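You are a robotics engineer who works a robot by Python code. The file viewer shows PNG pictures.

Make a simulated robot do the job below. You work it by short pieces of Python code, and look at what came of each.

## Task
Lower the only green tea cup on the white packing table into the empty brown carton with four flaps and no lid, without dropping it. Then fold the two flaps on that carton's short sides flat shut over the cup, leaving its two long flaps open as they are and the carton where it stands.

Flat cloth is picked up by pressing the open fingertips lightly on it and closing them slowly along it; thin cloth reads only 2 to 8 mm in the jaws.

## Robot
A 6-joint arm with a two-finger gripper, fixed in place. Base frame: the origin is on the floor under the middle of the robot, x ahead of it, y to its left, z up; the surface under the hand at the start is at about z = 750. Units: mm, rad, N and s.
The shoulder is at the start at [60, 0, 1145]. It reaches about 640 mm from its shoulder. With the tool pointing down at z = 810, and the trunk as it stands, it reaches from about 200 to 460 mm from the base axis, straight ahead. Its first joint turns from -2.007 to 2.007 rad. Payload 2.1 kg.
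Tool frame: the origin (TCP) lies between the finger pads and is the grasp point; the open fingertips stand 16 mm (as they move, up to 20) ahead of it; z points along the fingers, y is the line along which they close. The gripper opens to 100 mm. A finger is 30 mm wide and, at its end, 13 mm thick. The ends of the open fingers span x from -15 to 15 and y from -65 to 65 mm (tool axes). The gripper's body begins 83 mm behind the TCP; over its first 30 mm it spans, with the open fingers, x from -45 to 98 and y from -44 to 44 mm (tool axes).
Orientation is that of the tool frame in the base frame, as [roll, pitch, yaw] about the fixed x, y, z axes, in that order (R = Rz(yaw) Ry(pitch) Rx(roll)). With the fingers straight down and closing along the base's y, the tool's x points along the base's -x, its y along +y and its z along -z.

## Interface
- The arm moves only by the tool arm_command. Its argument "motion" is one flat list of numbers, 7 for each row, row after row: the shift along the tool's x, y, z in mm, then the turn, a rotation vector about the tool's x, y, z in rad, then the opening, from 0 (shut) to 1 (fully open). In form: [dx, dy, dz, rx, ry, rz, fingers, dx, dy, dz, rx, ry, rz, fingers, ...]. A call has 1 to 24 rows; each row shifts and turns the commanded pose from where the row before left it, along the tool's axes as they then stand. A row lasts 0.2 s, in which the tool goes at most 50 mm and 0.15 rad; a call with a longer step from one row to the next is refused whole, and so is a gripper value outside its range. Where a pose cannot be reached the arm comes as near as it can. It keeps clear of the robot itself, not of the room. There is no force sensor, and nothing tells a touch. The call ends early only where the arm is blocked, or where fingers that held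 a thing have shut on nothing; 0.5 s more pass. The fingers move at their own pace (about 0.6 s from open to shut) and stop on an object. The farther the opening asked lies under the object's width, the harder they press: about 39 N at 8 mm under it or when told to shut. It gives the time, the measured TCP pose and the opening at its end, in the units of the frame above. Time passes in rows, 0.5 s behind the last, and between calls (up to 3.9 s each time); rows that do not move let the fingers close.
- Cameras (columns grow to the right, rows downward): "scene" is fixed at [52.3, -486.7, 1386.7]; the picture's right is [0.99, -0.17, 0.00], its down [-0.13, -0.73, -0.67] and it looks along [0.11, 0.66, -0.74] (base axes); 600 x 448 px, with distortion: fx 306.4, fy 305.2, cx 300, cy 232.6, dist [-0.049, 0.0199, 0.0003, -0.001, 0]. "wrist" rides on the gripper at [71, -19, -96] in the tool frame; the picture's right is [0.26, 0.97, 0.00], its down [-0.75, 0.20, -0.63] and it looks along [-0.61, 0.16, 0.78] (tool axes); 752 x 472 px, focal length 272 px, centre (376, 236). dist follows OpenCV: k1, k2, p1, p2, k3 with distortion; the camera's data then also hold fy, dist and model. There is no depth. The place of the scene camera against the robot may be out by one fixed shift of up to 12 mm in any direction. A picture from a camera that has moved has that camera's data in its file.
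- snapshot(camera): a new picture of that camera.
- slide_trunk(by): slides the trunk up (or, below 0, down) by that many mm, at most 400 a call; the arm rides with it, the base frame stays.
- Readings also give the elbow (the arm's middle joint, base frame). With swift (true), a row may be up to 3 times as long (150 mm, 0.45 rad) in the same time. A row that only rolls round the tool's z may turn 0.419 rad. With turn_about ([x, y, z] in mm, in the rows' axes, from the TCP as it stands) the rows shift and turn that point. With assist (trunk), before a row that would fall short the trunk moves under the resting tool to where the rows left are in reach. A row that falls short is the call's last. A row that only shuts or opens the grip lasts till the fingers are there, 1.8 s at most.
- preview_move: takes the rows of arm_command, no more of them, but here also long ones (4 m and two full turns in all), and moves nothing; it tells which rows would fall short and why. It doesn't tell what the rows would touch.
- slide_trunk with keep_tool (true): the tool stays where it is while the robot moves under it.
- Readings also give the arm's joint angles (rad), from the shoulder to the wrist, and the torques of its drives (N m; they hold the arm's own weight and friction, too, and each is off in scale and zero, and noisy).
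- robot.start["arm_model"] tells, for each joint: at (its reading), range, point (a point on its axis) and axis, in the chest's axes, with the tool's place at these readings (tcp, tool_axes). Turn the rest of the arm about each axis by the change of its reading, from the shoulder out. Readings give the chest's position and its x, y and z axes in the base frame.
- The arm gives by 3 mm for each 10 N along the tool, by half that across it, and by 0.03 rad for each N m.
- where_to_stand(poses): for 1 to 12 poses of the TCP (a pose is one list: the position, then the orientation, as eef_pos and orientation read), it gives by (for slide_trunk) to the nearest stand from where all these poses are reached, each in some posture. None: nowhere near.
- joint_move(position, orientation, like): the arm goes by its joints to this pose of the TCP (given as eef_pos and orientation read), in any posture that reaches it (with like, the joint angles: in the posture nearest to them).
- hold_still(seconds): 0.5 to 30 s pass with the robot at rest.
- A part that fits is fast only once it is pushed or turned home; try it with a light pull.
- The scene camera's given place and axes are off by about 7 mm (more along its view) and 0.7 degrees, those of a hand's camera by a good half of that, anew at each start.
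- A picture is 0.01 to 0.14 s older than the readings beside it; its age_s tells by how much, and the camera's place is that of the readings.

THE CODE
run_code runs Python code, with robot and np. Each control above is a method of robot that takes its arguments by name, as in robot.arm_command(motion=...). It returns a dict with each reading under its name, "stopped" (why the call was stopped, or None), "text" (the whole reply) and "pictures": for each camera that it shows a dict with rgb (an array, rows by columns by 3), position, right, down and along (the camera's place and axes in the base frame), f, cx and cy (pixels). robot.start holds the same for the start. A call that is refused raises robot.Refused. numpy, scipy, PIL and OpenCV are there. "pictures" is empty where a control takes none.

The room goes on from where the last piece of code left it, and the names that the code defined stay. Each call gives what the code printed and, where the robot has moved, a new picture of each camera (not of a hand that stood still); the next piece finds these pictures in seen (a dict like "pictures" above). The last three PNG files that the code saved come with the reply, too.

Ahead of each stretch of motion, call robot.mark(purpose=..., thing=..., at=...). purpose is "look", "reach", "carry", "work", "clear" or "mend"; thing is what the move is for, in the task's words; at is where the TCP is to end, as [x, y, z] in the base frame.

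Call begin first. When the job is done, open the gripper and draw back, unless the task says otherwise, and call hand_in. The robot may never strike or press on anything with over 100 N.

Request:
begin()

```text
The code runs in /workdir/runs/start0.
time: 0.0
eef_pos: [329.8, -53.4, 1088.2]
orientation: [3.141, -0.001, -3.141]
grip_width: 100.0
joint angles: [0.195, 0.211, 0.0, 1.726, 0.0, 1.204, -0.195]
joint torques: [0.17, -5.11, 0.17, -2.67, -0.01, 0.0, -0.03]
elbow: [134.9, -17.4, 1349.0]
trunk travel left (down, up): [-780.0, 210.0]
chest position: [-0.7, 0.2, 1147.4]
chest axes: [[1.0, -0.0002, 0.0], [0.0002, 1.0, -0.0001], [0.0, 0.0001, 1.0]]
at 0 s; pictures: scene, wrist
```

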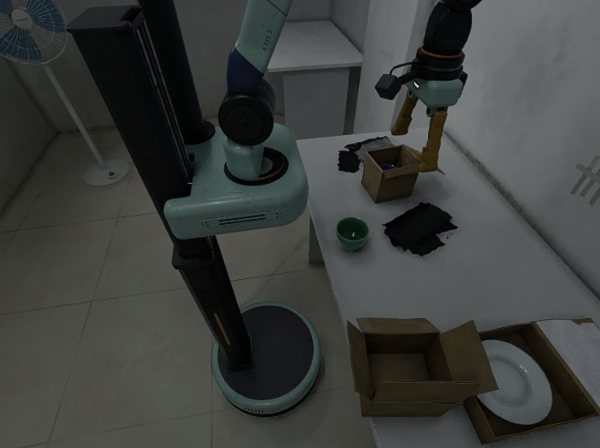

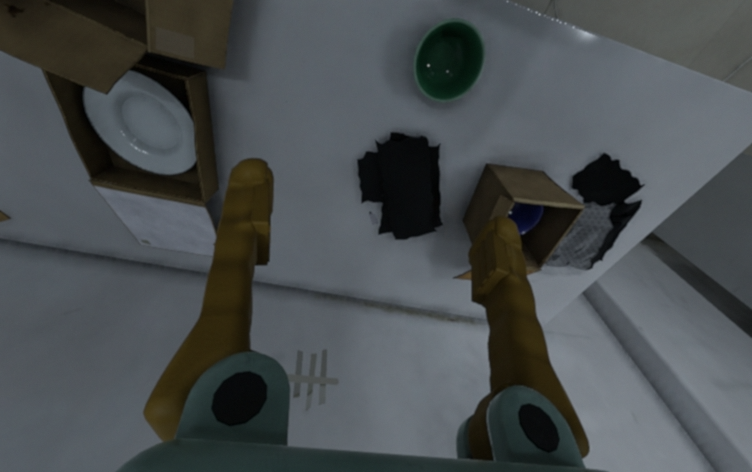

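```python
import cv2, numpy as np
from PIL import Image
s=robot.start
print({k:v for k,v in s.items() if k not in('pictures',)})
for c,p in s['pictures'].items():
    print(c,{k:v for k,v in p.items() if k!='rgb'})
def up(img,box,k,name,gamma=0.6,grid=None):
    x0,y0,x1,y1=box
    a=img[y0:y1,x0:x1].astype(np.float32)/255
    a=(a**gamma*255).astype(np.uint8)
    a=cv2.resize(a,None,fx=k,fy=k,interpolation=cv2.INTER_CUBIC)
    if grid:
        for x in range((x0//grid+1)*grid,x1,grid):
            X=int((x-x0+0.5)*k); cv2.line(a,(X,0),(X,8),(255,255,0),1); cv2.putText(a,str(x),(X-12,20),0,0.35,(255,255,0))
        for y in range((y0//grid+1)*grid,y1,grid):
            Y=int((y-y0+0.5)*k); cv2.line(a,(0,Y),(8,Y),(255,255,0),1); cv2.putText(a,str(y),(10,Y+4),0,0.35,(255,255,0))
    Image.fromarray(a).save(name)
    return a
S0=s['pictures']['scene'];W0=s['pictures']['wrist']
up(S0['rgb'],(330,290,530,440),6,'a.png',grid=10)
up(S0['rgb'],(310,130,470,280),6,'b.png',grid=10)
up(W0['rgb'],(0,0,752,472),2,'c.png',grid=50)
```

```text
{'stopped': None, 'text': 'time: 0.0\neef_pos: [329.8, -53.4, 1088.2]\norientation: [3.141, -0.001, -3.141]\ngrip_width: 100.0\njoint angles: [0.195, 0.211, 0.0, 1.726, 0.0, 1.204, -0.195]\njoint torques: [0.17, -5.11, 0.17, -2.67, -0.01, 0.0, -0.03]\nelbow: [134.9, -17.4, 1349.0]\ntrunk travel left (down, up): [-780.0, 210.0]\nchest position: [-0.7, 0.2, 1147.4]\nchest axes: [[1.0, -0.0002, 0.0], [0.0002, 1.0, -0.0001], [0.0, 0.0001, 1.0]]', 'time': 0.0, 'eef_pos': [329.8, -53.4, 1088.2], 'orientation': [3.141, -0.001, -3.141], 'grip_width': 100.0, 'joint angles': [0.195, 0.211, 0.0, 1.726, 0.0, 1.204, -0.195], 'joint torques': [0.17, -5.11, 0.17, -2.67, -0.01, 0.0, -0.03], 'elbow': [134.9, -17.4, 1349.0], 'trunk travel left (down, up)': [-780.0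, 210.0], 'chest position': [-0.7, 0.2, 1147.4], 'chest axes': [[1.0, -0.0002, 0.0], [0.0002, 1.0, -0.0001], [0.0, 0.0001, 1.0]], 'arm_model': {'at': [0.19513, 0.21084, 0.0, 1.72683, -0.00017, 1.20393, -0.19495], 'range': [[-1.95477, 1.95477], [-0.31416, 2.70526], [0.0, 0.0], [0.03491, 2.56563], [-2.86234, 2.86234], [-2.00713, 2.00713], [-3.00197, 3.00197]], 'point': [[60.0, -0.1, -100.0], [60.0, -0.1, 0.0], [73.4, -2.8, 64.1], [133.6, -14.7, 207.3], [203.2, -28.5, 212.2], [328.7, -53.3, 163.0], [328.7, -53.3, 93.0]], 'axis': [[0.0, 0.0001, -1.0], [0.1939, 0.981, 0.0001], [0.0, 0.0, 0.0], [0.1939, 0.981, 0.0001], [0.9157, -0.181, -0.3588], [0.1939, 0.981, 0.0], [0.0, 0.0, -1.0]], 'slides': [False, False, False, False, False, False, False], 'tcp': [328.7, -53.3, -57.0], 'tool_axes': [[-1.0, 0.0002, 0.0], [0.0002, 1.0, 0.0], [0.0, 0.0, -1.0]]}}
scene {'position': array([  52.3, -486.7, 1386.7]), 'right': array([ 0.9856, -0.1693,  0.    ]), 'down': array([-0.1258, -0.7324, -0.6692]), 'along': array([ 0.1133,  0.6595, -0.7431]), 'f': 306.4, 'cx': 300.0, 'cy': 232.6, 'fy': 305.2, 'dist': array([-0.049 ,  0.0199,  0.0003, -0.001 ,  0.    ]), 'model': 'radial', 'age_s': 0.106}
wrist {'position': array([ 258. ,  -72.8, 1183.3]), 'right': array([-0.2561,  0.9667, -0.0017]), 'down': array([0.7517, 0.2003, 0.6283]), 'along': array([ 0.6077,  0.1597, -0.7779]), 'f': 271.7, 'cx': 376.0, 'cy': 236.0, 'age_s': 0.098}
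at 0 s; pictures: a.png, b.png, c.png
```

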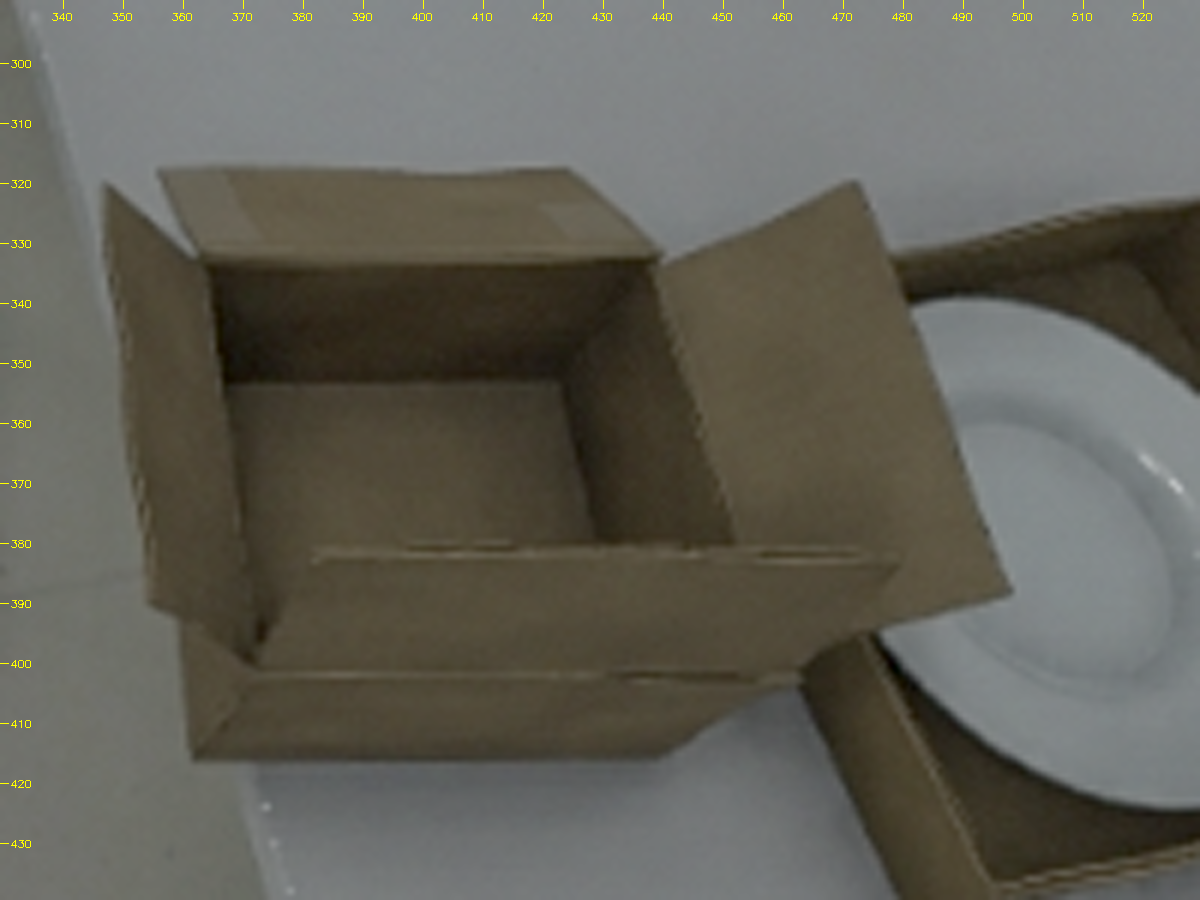

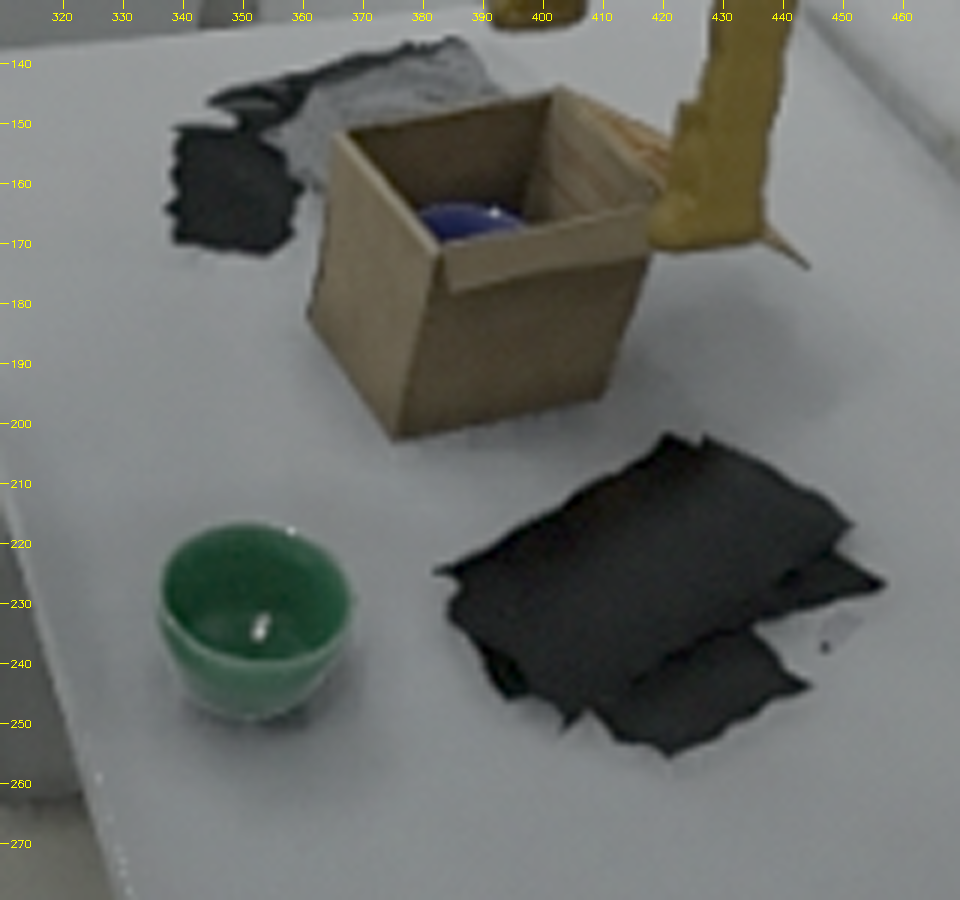

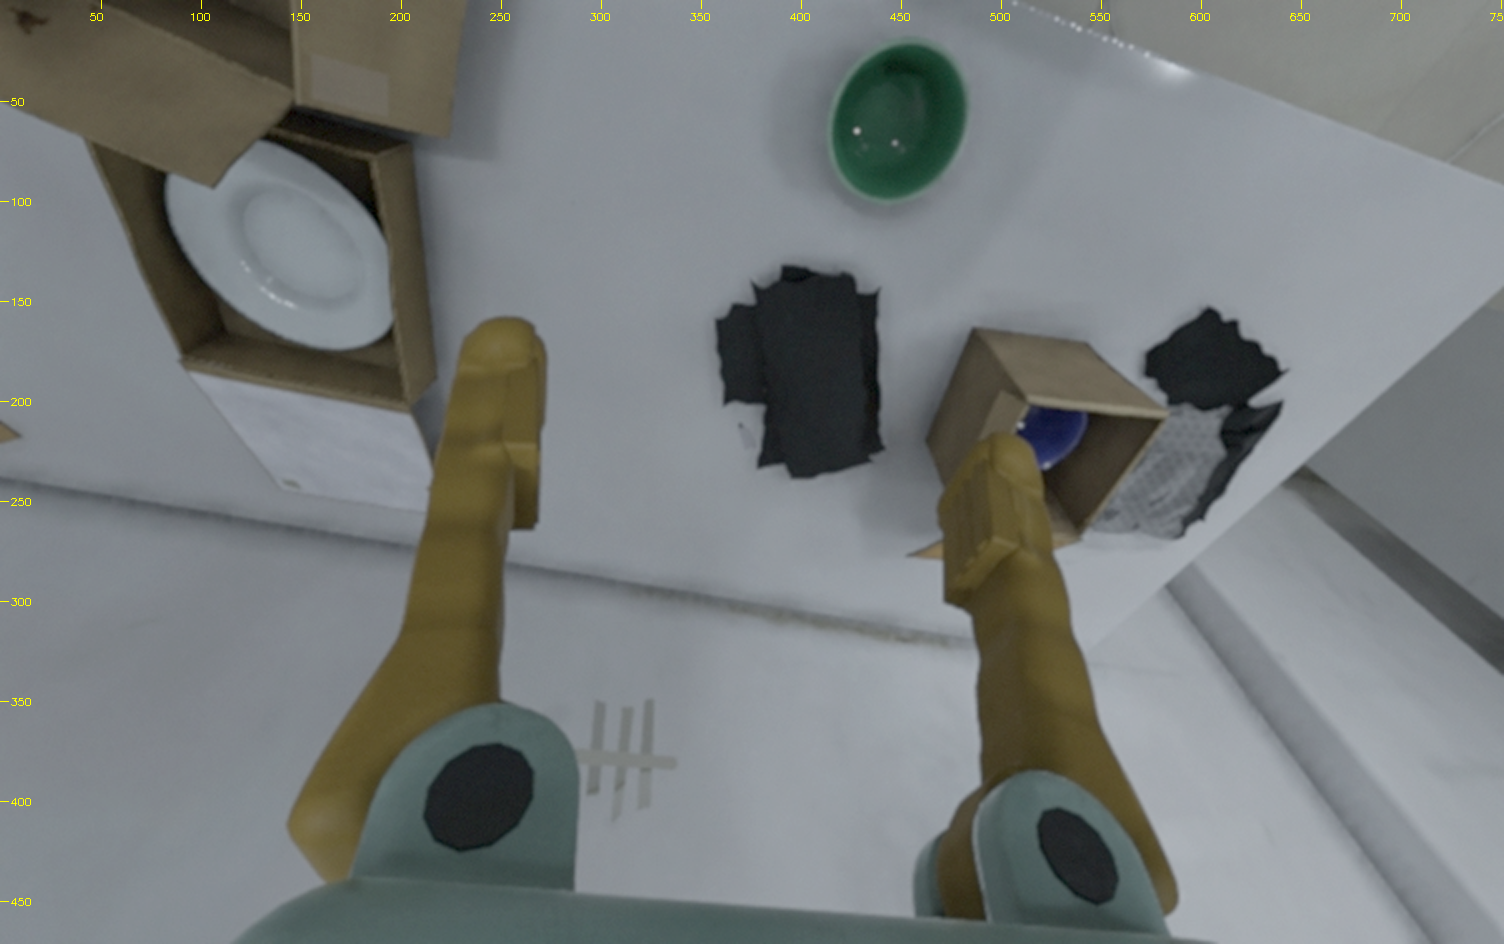

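```python
np.set_printoptions(precision=3,suppress=True)
from scipy.spatial.transform import Rotation as Rot
from scipy.optimize import least_squares
def KD(p):
    K=np.array([[p['f'],0,p['cx']],[0,p.get('fy',p['f']),p['cy']],[0,0,1.]])
    return K,np.array(p.get('dist',np.zeros(5)),float)
def CR(p):
    R=np.array([p['right'],p['down'],p['along']],float)
    u,_,v=np.linalg.svd(R); return u@v
def ray(p,uv):
    K,D=KD(p)
    n=cv2.undistortPoints(np.array([[uv]],float),K,D)[0,0]
    d=CR(p).T@np.array([n[0],n[1],1]); return np.array(p['position'],float),d/np.linalg.norm(d)
def onz(p,uv,z):
    o,d=ray(p,uv); return o+d*(z-o[2])/d[2]
def proj(p,X):
    X=np.atleast_2d(np.array(X,float)); K,D=KD(p)
    c=(X-np.array(p['position']))@CR(p).T
    return cv2.projectPoints(c,np.zeros(3),np.zeros(3),K,D)[0][:,0]
def tri(*obs):
    A=np.zeros((3,3));b=np.zeros(3)
    for p,uv in obs:
        o,d=ray(p,uv);M=np.eye(3)-np.outer(d,d);A+=M;b+=M@o
    X=np.linalg.solve(A,b)
    return X,[ (proj(p,X)[0]-uv).round(1) for p,uv in obs]
a=lambda x,y:(330+x/6-.5,290+y/6-.5)
b=lambda x,y:(310+x/6-.5,130+y/6-.5)
c=lambda x,y:(x/2-.5,y/2-.5)
print('box2 bottom corners',tri((S0,b(397,440)),(W0,c(974,328))),tri((S0,b(606,398)),(W0,c(927,440))),tri((S0,b(308,318)),(W0,c(1087,343))))
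print('box2 top',tri((S0,b(337,131)),(W0,c(1167,411))))
print('rim far right',tri((S0,a(660,260)),(W0,c(296,102))))
print('far flap right tip',tri((S0,a(570,168)),(W0,c(449,137))))
print('right flap far tip',tri((S0,a(858,180)),(W0,c(215,187))))
for n,q in dict(bl=(192,760),br=(660,758),ifl=(222,383),ifr=(562,381)).items(): print(n,onz(S0,a(*q),750))
up(W0['rgb'],(0,0,260,130),5,'a.png',grid=10)
up(W0['rgb'],(390,0,510,120),8,'b.png',grid=10)
up(S0['rgb'],(325,205,385,265),16,'c.png',grid=5)
```

```text
box2 bottom corners (array([393.555, 149.828, 761.112]), [array([-0.1, -0. ]), array([-0.2,  0.2])]) (array([510.665, 164.469, 758.98 ]), [array([-1. ,  0.2]), array([-0.9,  1.3])]) (array([378.537, 246.223, 764.502]), [array([0.5, 0.1]), array([ 1. , -0.6])])
box2 top (array([365.82 , 221.776, 897.86 ]), [array([0.8, 0.3]), array([ 2.2, -0.9])])
rim far right (array([ 347.125, -296.69 ,  842.956]), [array([-0.9,  0.1]), array([-0.5,  1.6])])
far flap right tip (array([ 356.262, -242.38 ,  794.856]), [array([-1.5,  0.1]), array([-0.9,  2.3])])
right flap far tip (array([ 380.673, -305.218,  901.072]), [array([-2.3,  0.4]), array([-1.2,  3.8])])
bl [ 183.786 -388.992  750.   ]
br [ 325.816 -414.547  750.   ]
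ifl [ 228.266 -278.783  750.   ]
ifr [ 345.344 -299.438  750.   ]
at 0 s; pictures: a.png, b.png, c.png
```

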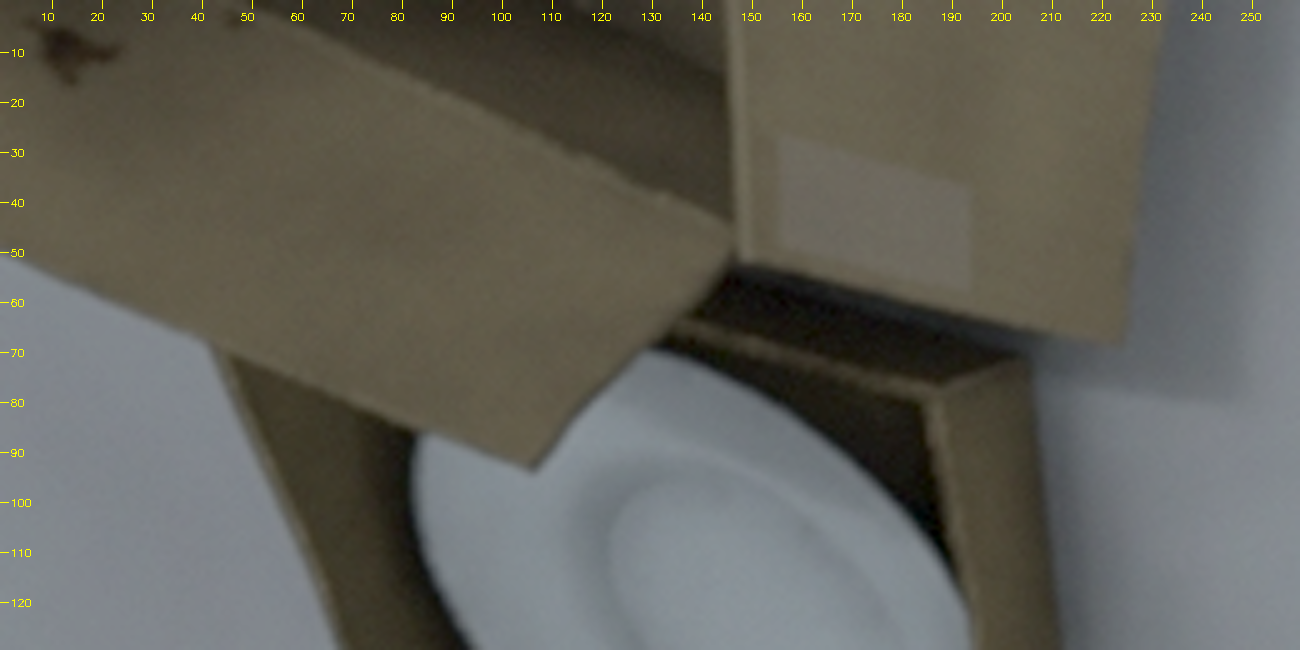

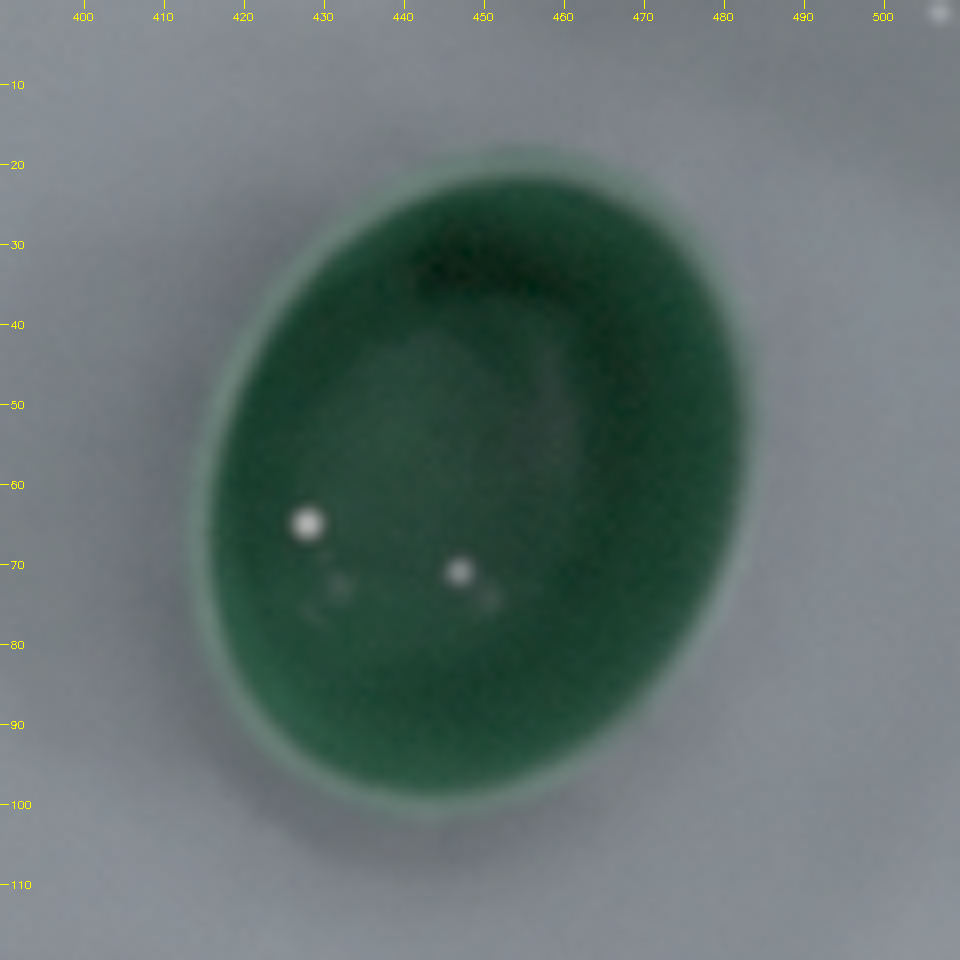

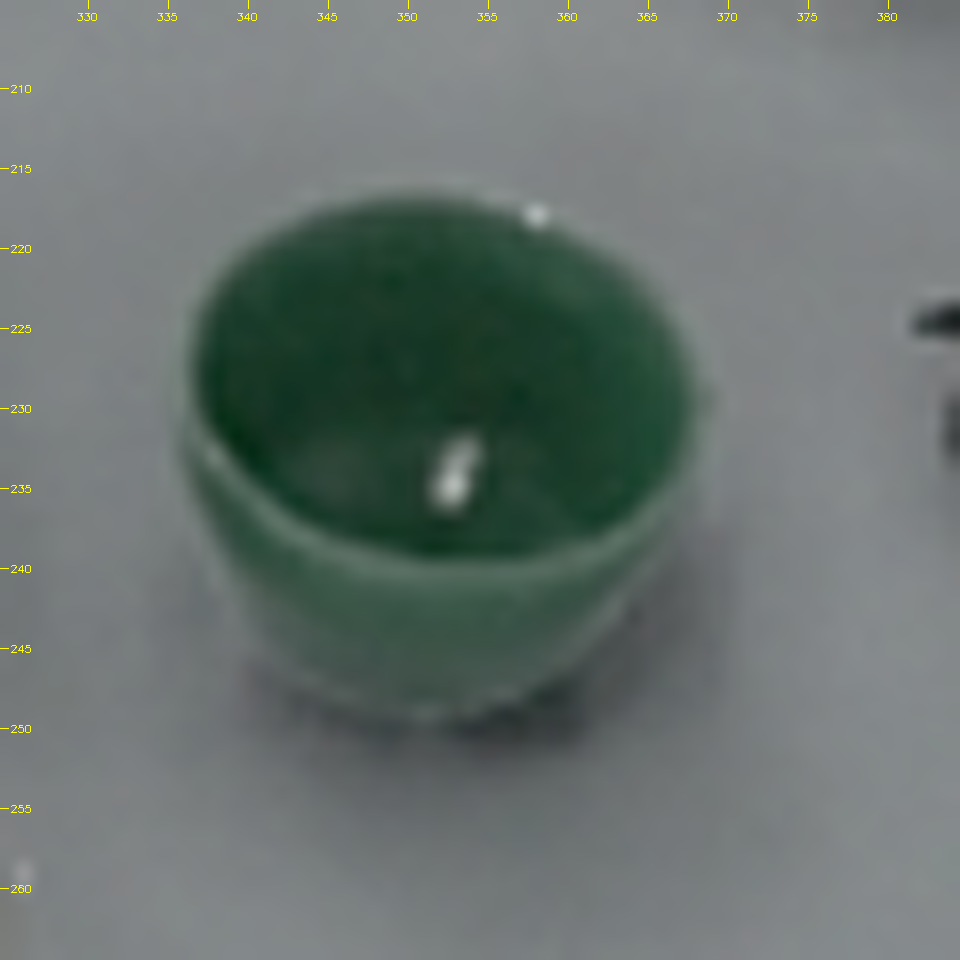

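```python
wb=lambda x,y:(390+x/8-.5,y/8-.5)
sc=lambda x,y:(325+x/16-.5,205+y/16-.5)
rw=[wb(*q) for q in [(520,143),(660,185),(740,295),(760,420),(735,570),(660,705),(560,785),(430,817),(300,775),(215,665),(188,520),(225,360),(310,240),(410,167)]]
rs=[sc(*q) for q in [(420,187),(560,217),(670,295),(712,400),(685,490),(600,555),(470,582),(340,560),(230,490),(178,390),(205,280),(300,210)]]
def res(v):
    return [np.linalg.norm(onz(p,u,v[2])[:2]-v[:2])-v[3] for p,L in((W0,rw),(S0,rs)) for u in L]
r=least_squares(res,[250,0,800,40]);print(r.x,np.round(r.fun,1))
for z in (795,800,805,810,815):
    for p,L in((W0,rw),(S0,rs)):
        print(z,least_squares(lambda v:[np.linalg.norm(onz(p,u,z)[:2]-v[:2])-v[2] for u in L],[250,0,40]).x)
# carton model
def model(v,z0):
    cx,cy,th,L,Wd,H,fs,fl,aL,aR,aF,aN=v
    u=np.array([np.cos(th),np.sin(th),0]);w=np.array([-np.sin(th),np.cos(th),0]);z=np.array([0,0,1.]);C=np.array([cx,cy,z0])
    P={}
    for sx,nx in((-1,'l'),(1,'r')):
        for sy,ny in((-1,'n'),(1,'f')):
            P['b'+nx+ny]=C+sx*u*L/2+sy*w*Wd/2
            T=P['t'+nx+ny]=P['b'+nx+ny]+z*H
            an=aL if sx<0 else aR
            P['S'+nx+ny]=T+fs*(z*np.cos(an)+sx*u*np.sin(an))
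            an=aN if sy<0 else aF
            P['L'+nx+ny]=T+fl*(z*np.cos(an)+sy*w*np.sin(an))
    return P
obsS={k:a(*q) for k,q in dict(bln=(192,760),brn=(660,758),tlf=(205,260),trf=(660,258),tln=(255,675),trn=(803,682),Slf=(105,181),Sln=(148,602),Srf=(858,180),Srn=(1013,593),Llf=(158,170),Lrf=(570,168),Lln=(314,555),Lrn=(900,556),blf=(220,383),brf=(565,381)).items()}
for z0 in (750,760):
    r=least_squares(lambda v:np.concatenate([proj(S0,model(v,z0)[k])[0]-q for k,q in obsS.items()]),[270,-345,-.17,140,115,90,65,60,.4,.5,2,0.1])
    print(z0,r.x,np.degrees(r.x[[2,8,9,10,11]]));print(dict(zip(obsS,r.fun.reshape(-1,2).round(1).tolist())))
```

```text
[276.967  20.215 806.668  42.51 ] [-1.  -0.9 -1.3 -1.9 -1.5 -0.4 -0.2 -0.4 -0.6 -0.7 -0.4 -0.3 -0.7 -0.6
  1.7  1.3  0.9  0.1 -0.  -0.1  0.7  1.5  1.7  1.3  1.   1.1]
795 [277.935  22.749  43.021]
795 [280.959  30.838  44.332]
800 [277.679  21.519  42.467]
800 [279.026  26.465  43.957]
805 [277.422  20.288  41.913]
805 [277.094  22.091  43.583]
810 [277.165  19.058  41.359]
810 [275.162  17.718  43.208]
815 [276.908  17.828  40.805]
815 [273.23   13.345  42.834]
750 [ 268.315 -344.186   -0.186  140.606  114.186   97.382   71.538   76.643
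    0.584    0.435    2.294   -0.111] [-10.656  33.468  24.896 131.446  -6.384]
{'bln': [2.3, -1.5], 'brn': [0.2, -0.9], 'tlf': [1.3, 0.8], 'trf': [1.4, 1.5], 'tln': [1.5, -0.4], 'trn': [-2.7, -1.3], 'Slf': [0.4, -1.0], 'Sln': [-0.3, 1.4], 'Srf': [-0.8, -1.5], 'Srn': [0.7, 2.3], 'Llf': [1.9, -0.4], 'Lrf': [0.3, 0.5], 'Lln': [0.6, -0.2], 'Lrn': [0.3, -0.1], 'blf': [-8.7, -0.2], 'brf': [1.0, 0.5]}
760 [ 264.922 -346.425   -0.186  138.397  112.393   95.853   70.414   75.439
    0.584    0.435    2.294   -0.111] [-10.656  33.468  24.896 131.446  -6.384]
{'bln': [2.3, -1.5], 'brn': [0.2, -0.9], 'tlf': [1.3, 0.8], 'trf': [1.4, 1.5], 'tln': [1.5, -0.4], 'trn': [-2.7, -1.3], 'Slf': [0.4, -1.0], 'Sln': [-0.3, 1.4], 'Srf': [-0.8, -1.5], 'Srn': [0.7, 2.3], 'Llf': [1.9, -0.4], 'Lrf': [0.3, 0.5], 'Lln': [0.6, -0.2], 'Lrn': [0.3, -0.1], 'blf': [-8.7, -0.2], 'brf': [1.0, 0.5]}
at 0 s; pictures: none, as the robot has not moved
```

```python
up(S0['rgb'],(360,0,500,185),6,'a.png',gamma=.5,grid=10)
up(W0['rgb'],(130,140,330,472),3,'b.png',gamma=.5,grid=20)
up(W0['rgb'],(430,200,610,472),4,'c.png',gamma=.5,grid=20)
obsS.pop('blf')
for z0 in (750,):
    r=least_squares(lambda v:np.concatenate([proj(S0,model(v,z0)[k])[0]-q for k,q in obsS.items()]),[270,-345,-.17,140,115,90,65,60,.4,.5,2,0.1])
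    print(z0,r.x,np.degrees(r.x[[2,8,9,10,11]]));print(dict(zip(obsS,r.fun.reshape(-1,2).round(1).tolist())))
for k in ('tlf','trf','tln','trn'): print(k,onz(S0,obsS[k],843))
print([m for m in dir(robot) if not m.startswith('_')])
```

```text
750 [ 265.568 -344.785   -0.179  142.489  113.433  102.74    68.602   74.87
    0.562    0.467    2.299   -0.109] [-10.24   32.174  26.749 131.743  -6.235]
{'bln': [0.7, -0.8], 'brn': [-0.4, -0.7], 'tlf': [-0.2, 0.6], 'trf': [1.4, 0.8], 'tln': [0.2, -0.4], 'trn': [-2.1, -2.0], 'Slf': [0.1, -0.8], 'Sln': [-0.0, 1.8], 'Srf': [-1.0, -1.6], 'Srn': [0.9, 2.0], 'Llf': [0.4, -0.2], 'Lrf': [0.3, 0.2], 'Lln': [-0.9, 0.3], 'Lrn': [0.7, -0.4], 'brf': [0.1, 1.0]}
tlf [ 209.09  -271.464  843.   ]
trf [ 349.226 -296.29   843.   ]
tln [ 187.227 -386.674  843.   ]
trn [ 332.375 -415.283  843.   ]
['Refused', 'start']
at 0 s; pictures: a.png, b.png, c.png
```

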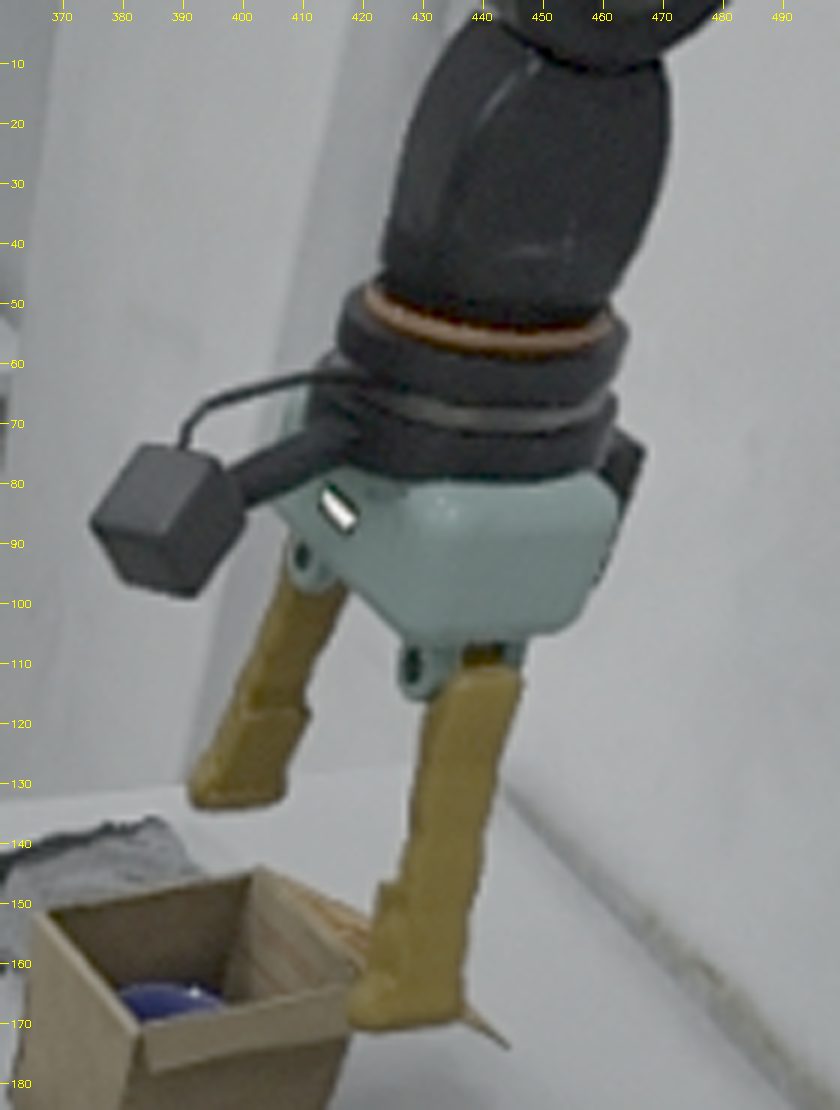

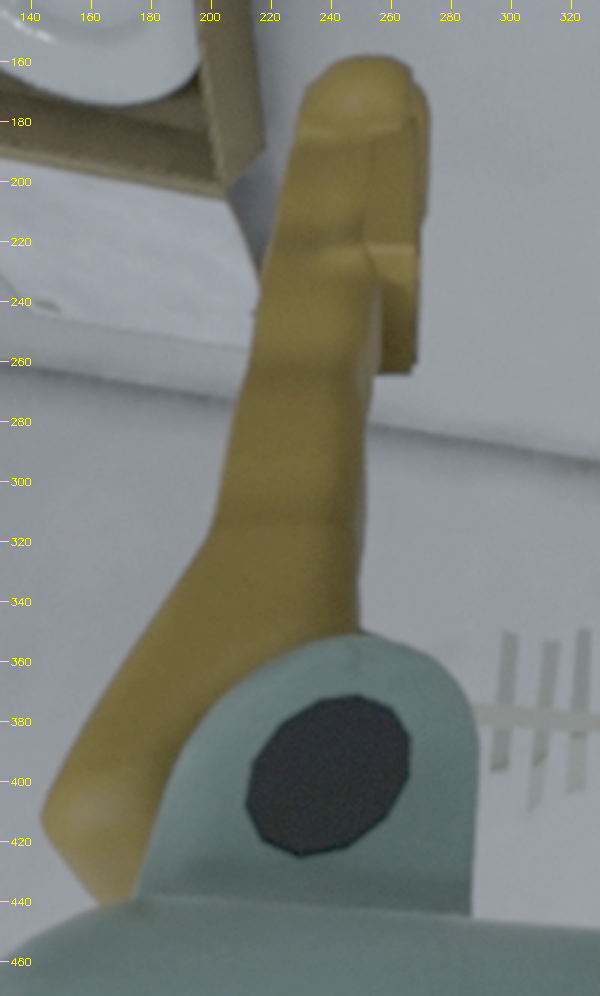

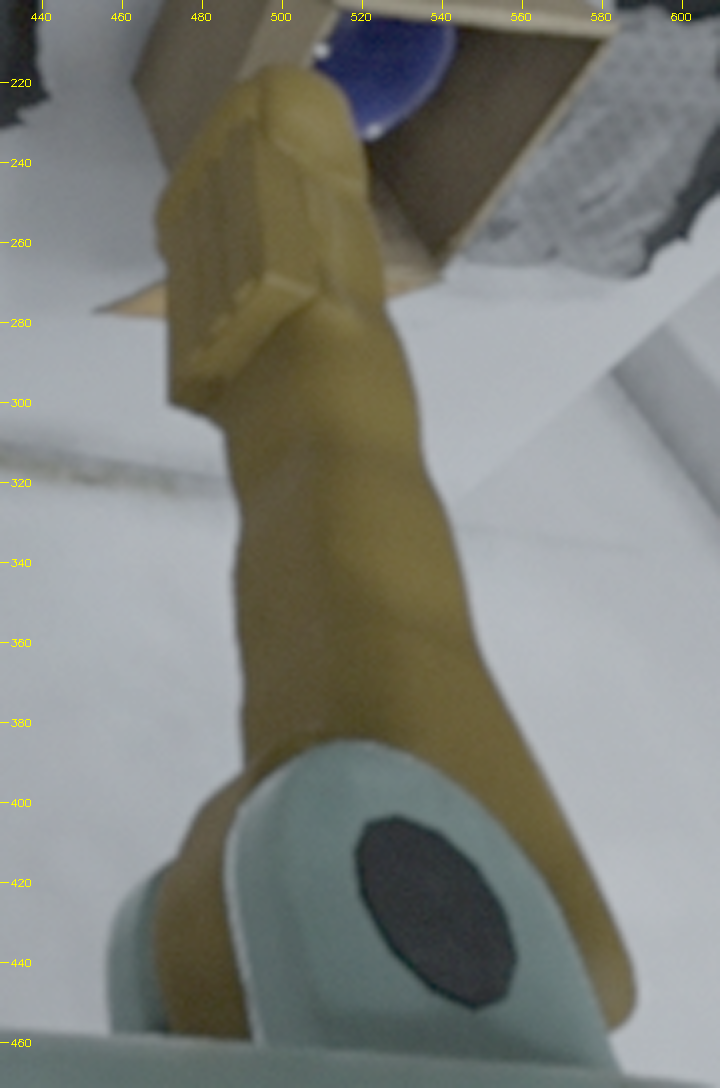

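```python
def RT(o): return Rot.from_euler('xyz',o).as_matrix()
R0=RT(s['orientation']);P0=np.array(s['eef_pos'])
def ontx(uv,x):
    o,d=ray(W0,uv);o=R0.T@(o-P0);d=R0.T@d
    return o+d*(x-o[0])/d[0]
fb=lambda x,y:(130+x/3-.5,140+y/3-.5)
fc=lambda x,y:(430+x/4-.5,200+y/4-.5)
for n,q,x in [('pivL',fb(328,775),17),('pivR',fc(436,912),17),('padL back',fb(415,247),14),('padL back far',fb(415,372),-14),('padL front',fb(418,110),14),('tipL',fb(375,58),13),('tipL out',fb(303,115),13),('L out mid',fb(262,280),11),('L out 2',fb(215,520),10),('L in 2',fb(362,520),10),('L heel',fb(42,820),10),
 ('padR back',fc(268,275),14),('padR back far',fc(168,402),-14),('padR front',fc(255,115),14),('padR front far',fc(165,240),-14),('tipR',fc(290,65),13),('tipR out',fc(365,160),13),('R out mid',fc(388,320),11),('R out 2',fc(478,650),10),('R heel',fc(636,1000),10)]:
    print(n,ontx(q,x))
```

```text
pivL [ 17.    -29.03  -76.436]
pivR [ 17.     29.64  -76.335]
padL back [ 14.    -39.705 -25.221]
padL back far [-14.    -41.782 -17.173]
padL front [ 14.    -47.679   2.36 ]
tipL [ 13.    -57.494  15.364]
tipL out [ 13.    -59.782  -3.274]
L out mid [ 11.    -52.605 -31.391]
L out 2 [ 10.    -44.847 -57.477]
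L in 2 [ 10.    -34.61  -55.604]
L heel [ 10.    -44.613 -77.829]
padR back [ 14.     41.278 -25.295]
padR back far [-14.     48.097 -17.228]
padR front [14.    49.955  1.673]
padR front far [-14.     56.15   11.366]
tipR [13.    61.071 16.979]
tipR out [13.    63.355 -0.877]
R out mid [ 11.     56.033 -24.715]
R out 2 [ 10.     48.298 -57.054]
R heel [ 10.     47.147 -77.369]
at 0 s; pictures: none, as the robot has not moved
```

```python
from scipy.spatial.transform import Slerp
def ori(yaw,tilt=0,roll=0):
    # yaw: heading of tool x (deg); tilt: wrist leans toward tool +x ; roll: wrist leans toward tool +y
    return (Rot.from_euler('z',yaw,degrees=True)*Rot.from_euler('x',180,degrees=True)*Rot.from_euler('y',-tilt,degrees=True)*Rot.from_euler('x',roll,degrees=True)).as_matrix()
print(ori(90,12),ori(90,0,10))
cur={'p':P0.copy(),'R':R0.copy()}
def rows_of(poses,start=None):
    p,R=(cur['p'],cur['R']) if start is None else start
    out=[]
    for q,Q,g in poses:
        out+=list(R.T@(np.array(q)-p))+list(Rot.from_matrix(R.T@Q).as_rotvec())+[g]
        p,R=np.array(q,float),Q
    return [float(x) for x in out]
def ease(n,a=0.25):
    t=np.linspace(0,1,400);v=np.clip(np.minimum(t,1-t)/a,0,1);S=np.cumsum(v);S/=S[-1]
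    return np.interp(np.arange(1,n+1)/n,t,S)
def line(p0,Ra,p1,Rb,g0,g1,n,a=.25):
    sl=Slerp([0,1],Rot.from_matrix([Ra,Rb]))
    return [(np.array(p0)+(np.array(p1)-p0)*t,sl(min(t,1)).as_matrix(),g0+(g1-g0)*t) for t in ease(n,a)]
def go(poses,**kw):
    r=robot.arm_command(motion=rows_of(poses),**kw)
    cur['p'],cur['R']=np.array(poses[-1][0],float),poses[-1][1]
    print(r['text']);print('stopped',r['stopped'],'err',np.array(r['eef_pos'])-cur['p'],Rot.from_matrix(RT(r['orientation'])@cur['R'].T).as_rotvec())
    return r
Rg=ori(110,12);Rp=ori(79.5,12)
cup=np.array([277.3,20.2,806.])
pre=np.array([277.3,20.2,798])-Rg[:,2]*65
print(pre)
print(robot.preview_move(motion=rows_of([(pre,Rg,1),((277,20,798),Rg,1),((277,0,900),Rg,1),((269,-340,940),Rp,1),((269,-340,800),Rp,1),((269,-340,950),Rp,1),((100,-305,950),Rp,1),((100,-305,900),Rp,1),((190,-320,850),Rp,1),((330,-345,940),ori(79.5,15),1),((330,-345,900),ori(79.5,15),1)]))['text'])
for z in (1000,1040): print(onz(S0,(305,190),z),onz(S0,(290,128),z),onz(S0,(170,205),z))
```

```text
[[ 0.     1.     0.   ]
 [ 0.978 -0.    -0.208]
 [-0.208  0.    -0.978]] [[ 0.     0.985 -0.174]
 [ 1.    -0.     0.   ]
 [ 0.    -0.174 -0.985]]
[272.678  32.899 861.58 ]
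would fall short: row 2, 3 (row 2: joint 6 at its end (1 is at the shoulder); short by 63.0 mm and 0.0 rad; another posture of the arm reaches the last pose; with assist the robot looks for a place from which the rows are in reach)
[ 139.804  -34.822 1000.   ] [ 146.203  205.723 1000.   ] [-115.8    -33.896 1000.   ]
[ 130.753  -81.564 1040.   ] [ 136.489  134.099 1040.   ] [ -98.412  -80.734 1040.   ]
at 0 s; pictures: scene, wrist
```

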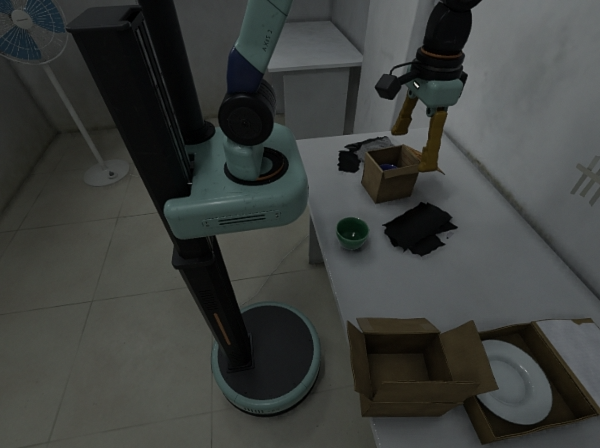

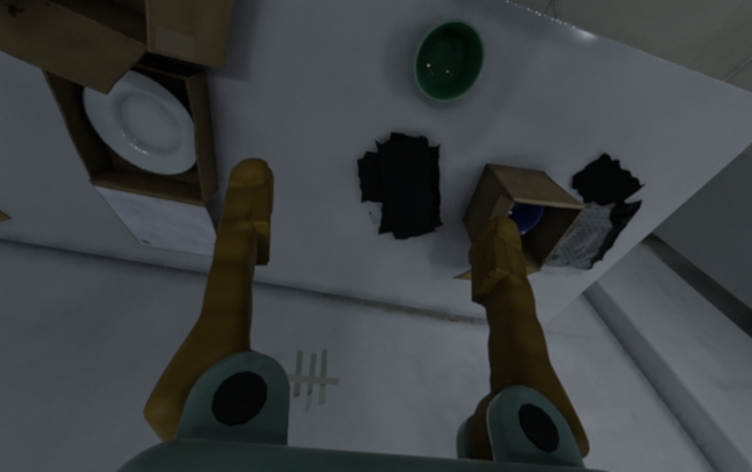

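```python
am=s['arm_model'];AT=np.array(am['at']);AP=np.array(am['point']);AX=np.array(am['axis']);RG=np.array(am['range'])
chest=np.array(s['chest position'])
def fk(q,dz=0):
    p=np.array(am['tcp']);R=np.array(am['tool_axes']).T
    for i in range(6,-1,-1):
        if i==2: continue
        Q=Rot.from_rotvec(AX[i]/np.linalg.norm(AX[i])*(q[i]-AT[i])).as_matrix()
        p=AP[i]+Q@(p-AP[i]);R=Q@R
    return p+chest+[0,0,dz],R
idx=[0,1,3,4,5,6]
def ik(p,R,q0,dz=0):
    def f(x):
        q=np.zeros(7);q[idx]=x;pp,RR=fk(q,dz)
        return np.r_[pp-p,200*Rot.from_matrix(RR@R.T).as_rotvec()]
    r=least_squares(f,np.clip(np.array(q0)[idx],RG[idx,0]+1e-3,RG[idx,1]-1e-3),bounds=(RG[idx,0],RG[idx,1]))
    q=np.zeros(7);q[idx]=r.x;return q,np.linalg.norm(r.fun)
def chain(keys,dz=0,q=None,st=None):
    q=AT if q is None else q
    p,R=fk(q,dz) if st is None else st
    for k in keys:
        for pp,RR,_ in line(p,R,k[0],k[1],0,0,6): q,e=ik(pp,RR,q,dz)
        p,R=np.array(k[0],float),k[1];print(p,q,round(e,1))
for dz,t in((0,0),(-100,0),(-100,10),(-150,0),(-150,10)):
    print(dz,t);Rg=ori(110,t);Rp=ori(79.5,t)
    chain([((277,20,862),Rg),((277,20,798),Rg),((277,0,900),Rg),((269,-340,940),Rp),((269,-340,800),Rp),((269,-340,950),Rp),((100,-305,950),Rp),((100,-305,900),Rp),((190,-320,850),Rp),((330,-345,940),ori(79.5,15)),((330,-345,900),ori(79.5,15))],dz)
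```

```text
0 0
[277.  20. 862.] [-0.091  0.783  0.     2.292 -0.001  0.067  1.314] 0.0
[277.  20. 798.] [-0.091  1.092  0.     2.144  0.001 -0.094  1.312] 0.0
[277.   0. 900.] [ 0.     0.596  0.     2.341 -0.     0.204  1.222] 0.0
[ 269. -340.  940.] [ 1.018  1.075  0.     0.967 -0.     1.099  0.736] 0.0
[ 269. -340.  800.] [ 1.018  1.597  0.     0.587 -0.     0.957  0.736] 0.0
[ 269. -340.  950.] [ 1.018  1.053  0.     0.961 -0.     1.127  0.736] 0.0
[ 100. -305.  950.] [ 1.438  0.641  0.     1.798 -0.     0.702  0.316] 0.0
[ 100. -305.  900.] [ 1.438  0.805  0.     1.795 -0.     0.542  0.316] 0.0
[ 190. -320.  850.] [ 1.183  1.098  0.     1.45  -0.     0.594  0.571] 0.0
[ 330. -345.  940.] [ 0.799  1.119  0.     0.916 -0.259  0.969  1.087] 0.0
[ 330. -345.  900.] [ 0.799  1.228  0.     0.893 -0.277  0.885  1.116] 0.0
-100 0
[277.  20. 862.] [-0.092  0.319  0.     2.331 -0.     0.492  1.313] 0.0
[277.  20. 798.] [-0.091  0.608  0.     2.335 -0.     0.199  1.314] 0.0
[277.   0. 900.] [ 0.     0.173  0.     2.285 -0.     0.683  1.222] 0.0
[ 269. -340.  940.] [ 1.018  0.96   0.     0.7   -0.     1.482  0.736] 0.0
[ 269. -340.  800.] [ 1.018  1.18   0.     0.957 -0.     1.005  0.736] 0.0
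[ 269. -340.  950.] [ 1.018  0.971  0.     0.629 -0.     1.541  0.736] 0.0
[ 100. -305.  950.] [ 1.438  0.412  0.     1.634 -0.     1.095  0.316] 0.0
[ 100. -305.  900.] [ 1.438  0.508  0.     1.745 -0.     0.889  0.316] 0.0
[ 190. -320.  850.] [ 1.183  0.781  0.     1.515 -0.     0.845  0.571] 0.0
[ 330. -345.  940.] [ 0.799  0.998  0.     0.662 -0.219  1.334  0.991] 0.0
[ 330. -345.  900.] [ 0.799  1.011  0.     0.832 -0.233  1.155  1.034] 0.0
-100 10
[277.  20. 862.] [-0.267  0.313  0.     2.369 -0.388  0.476  1.835] 0.0
[277.  20. 798.] [-0.267  0.613  0.     2.368 -0.878  0.227  2.352] 0.0
[277.   0. 900.] [-0.174  0.148  0.     2.343 -0.291  0.639  1.628] 0.0
[ 269. -340.  940.] [ 0.949  0.749  0.     1.119 -0.137  1.155  0.853] 0.0
[ 269. -340.  800.] [ 0.949  1.043  0.     1.274 -0.193  0.712  0.944] 0.0
[ 269. -340.  950.] [ 0.949  0.741  0.     1.085 -0.135  1.198  0.847] 0.0
[ 100. -305.  950.] [ 1.394  0.264  0.     1.878 -0.082  0.838  0.41 ] 0.0
[ 100. -305.  900.] [ 1.394  0.38   0.     1.983 -0.106  0.618  0.441] 0.0
[ 190. -320.  850.] [ 1.117  0.674  0.     1.754 -0.189  0.581  0.788] 0.0
[ 330. -345.  940.] [ 0.799  0.998  0.     0.662 -0.219  1.334  0.991] 0.0
[ 330. -345.  900.] [ 0.799  1.011  0.     0.832 -0.233  1.155  1.034] 0.0
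-150 0
[277.  20. 862.] [-0.092  0.138  0.     2.257 -0.     0.746  1.313] 0.0
[277.  20. 798.] [-0.092  0.378  0.     2.34  -0.     0.424  1.313] 0.0
[277.   0. 900.] [ 0.     0.034  0.     2.168 -0.     0.94   1.222] 0.0
[ 269. -340.  940.] [ 1.018  1.044  0.     0.284 -0.     1.795  0.736] 5.0
[ 269. -340.  800.] [ 1.018  1.053  0.     0.961 -0.     1.127  0.736] 0.0
[ 269. -340.  950.] [ 1.018  1.021  0.     0.284 -0.     1.809  0.736] 7.7
[ 100. -305.  950.] [ 1.438  0.361  0.     1.462 -0.     1.319  0.316] 0.0
[ 100. -305.  900.] [ 1.438  0.412  0.     1.634 -0.     1.095  0.316] 0.0
[ 190. -320.  850.] [ 1.183  0.666  0.     1.458 -0.     1.017  0.571] 0.0
[ 330. -345.  940.] [ 0.799  1.065  0.     0.284 -0.214  1.618  0.924] 5.3
[ 330. -345.  900.] [ 0.799  1.01   0.     0.588 -0.216  1.394  0.977] 0.0
-150 10
[277.  20. 862.] [-0.267  0.124  0.     2.298 -0.265  0.723  1.688] 0.0
[277.  20. 798.] [-0.267  0.375  0.     2.377 -0.448  0.412  1.901] 0.0
[277.   0. 900.] [-0.174 -0.001  0.     2.228 -0.221  0.896  1.532] 0.0
[ 269. -340.  940.] [ 0.949  0.738  0.     0.893 -0.128  1.391  0.82 ] 0.0
[ 269. -340.  800.] [ 0.949  0.905  0.     1.282 -0.169  0.84   0.911] 0.0
[ 269. -340.  950.] [ 0.949  0.748  0.     0.826 -0.127  1.448  0.813] 0.0
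[ 100. -305.  950.] [ 1.394  0.195  0.     1.717 -0.07   1.067  0.389] 0.0
[ 100. -305.  900.] [ 1.394  0.264  0.     1.878 -0.082  0.838  0.41 ] 0.0
[ 190. -320.  850.] [ 1.117  0.541  0.     1.705 -0.15   0.761  0.739] 0.0
[ 330. -345.  940.] [ 0.799  1.065  0.     0.284 -0.214  1.618  0.924] 5.3
[ 330. -345.  900.] [ 0.799  1.01   0.     0.588 -0.216  1.394  0.977] 0.0
at 0 s; pictures: none, as the robot has not moved
```

```python
Rg=ori(115,9);Rp=ori(79.5,9)
grasp=np.array([277.3,20.2,798]);pre=grasp-Rg[:,2]*62
chain([(pre,Rg),(grasp,Rg),((277,0,900),Rg),((269,-340,940),Rp),((269,-340,800),Rp),((269,-340,950),Rp),((100,-305,950),Rp),((100,-305,900),Rp),((190,-320,850),Rp),((330,-345,940),ori(79.5,15)),((330,-345,900),ori(79.5,15))],-120)
robot.mark(purpose='reach',thing='green tea cup',at=grasp.tolist())
r=robot.slide_trunk(by=-120);print(r['text'])
cur['p']=np.array(r['eef_pos']);cur['R']=RT(r['orientation'])
path=line(cur['p'],cur['R'],pre,Rg,1,1,11)
pv=robot.preview_move(motion=rows_of(path+[(grasp,Rg,1)]))['text'];print(pv)
if 'would fall short' not in pv:
    r=go(path)
```

```text
[273.201  28.99  859.237] [-0.293  0.227  0.     2.371 -0.305  0.542  1.689] 0.0
[277.3  20.2 798. ] [-0.247  0.507  0.     2.392 -0.635  0.262  1.998] 0.0
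[277.   0. 900.] [-0.152  0.071  0.     2.314 -0.228  0.726  1.455] 0.0
[ 269. -340.  940.] [ 0.956  0.753  0.     1.01  -0.118  1.271  0.826] 0.0
[ 269. -340.  800.] [ 0.956  0.995  0.     1.259 -0.159  0.784  0.905] 0.0
[ 269. -340.  950.] [ 0.956  0.751  0.     0.964 -0.116  1.318  0.821] 0.0
[ 100. -305.  950.] [ 1.399  0.245  0.     1.797 -0.067  0.953  0.39 ] 0.0
[ 100. -305.  900.] [ 1.399  0.341  0.     1.925 -0.082  0.731  0.412] 0.0
[ 190. -320.  850.] [ 1.124  0.626  0.     1.719 -0.148  0.674  0.74 ] 0.0
[ 330. -345.  940.] [ 0.799  1.039  0.     0.48  -0.214  1.471  0.96 ] 0.0
[ 330. -345.  900.] [ 0.799  0.996  0.     0.764 -0.226  1.236  1.014] 0.0
time: 2.0
eef_pos: [329.2, -54.4, 968.5]
orientation: [3.141, -0.001, -3.141]
grip_width: 100.0
joint angles: [0.194, 0.209, 0.0, 1.723, 0.0, 1.21, -0.194]
joint torques: [0.12, -4.61, 0.2, -2.47, -0.01, -0.07, -0.03]
elbow: [132.9, -12.1, 1229.5]
trunk travel left (down, up): [-660.0, 330.0]
chest position: [0.7, -0.3, 1024.2]
chest axes: [[1.0, 0.0, 0.0001], [0.0, 1.0, 0.0], [-0.0001, 0.0, 1.0]]
every row is in reach
time: 4.7
eef_pos: [272.3, 30.0, 859.8]
orientation: [-3.136, 0.161, 2.006]
grip_width: 100.0
joint angles: [-0.305, 0.215, 0.0, 2.37, -0.304, 0.56, 1.7]
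joint torques: [-0.38, -4.33, 0.17, -1.75, -0.15, 0.09, -0.01]
elbow: [129.0, 21.9, 1232.6]
joints allow a turn about the tool's z of: [1.222, -4.712]
trunk travel left (down, up): [-660.0, 330.0]
chest position: [0.9, -0.1, 1024.2]
chest axes: [[1.0, 0.0, -0.0001], [0.0, 1.0, -0.0002], [0.0001, 0.0002, 1.0]]
stopped None err [-0.901  1.01   0.563] [-0.006  0.003 -0.002]
at 5 s; pictures: scene, wrist
```

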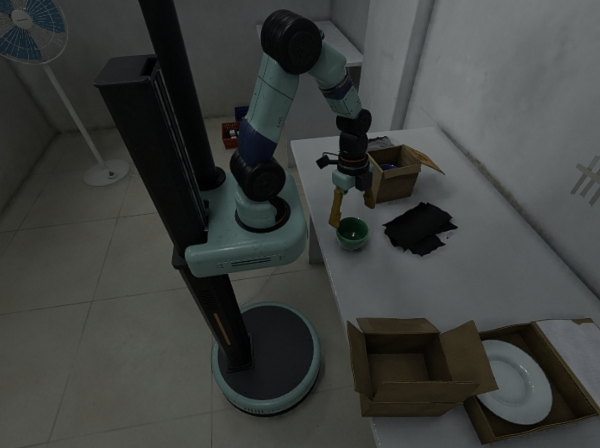

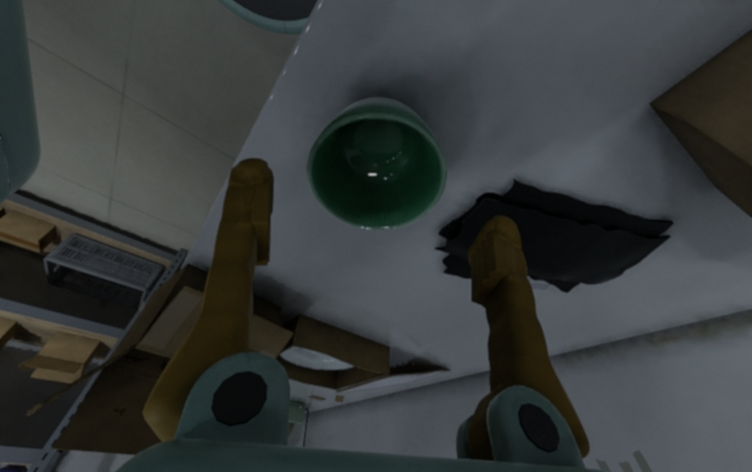

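```python
S1,W1=seen['scene'],seen['wrist']
A=up(W1['rgb'],(290,80,470,245),6,'a.png',grid=10)
t=np.linspace(0,2*np.pi,48)
for q in proj(W1,np.c_[277.3+42*np.cos(t),20.2+42*np.sin(t),806+0*t]):
    cv2.circle(A,(int((q[0]-290+.5)*6),int((q[1]-80+.5)*6)),2,(255,0,0),-1)
Image.fromarray(A).save('a.png')
up(W1['rgb'],(0,240,400,472),4,'b.png',gamma=.45,grid=20)
print(tri((W1,(650,103)),(W0,c(974,328))))
```

```text
(array([394.368, 151.668, 755.444]), [array([ 2.7, -0.3]), array([-0.5, -0.5])])
at 5 s; pictures: a.png, b.png
```

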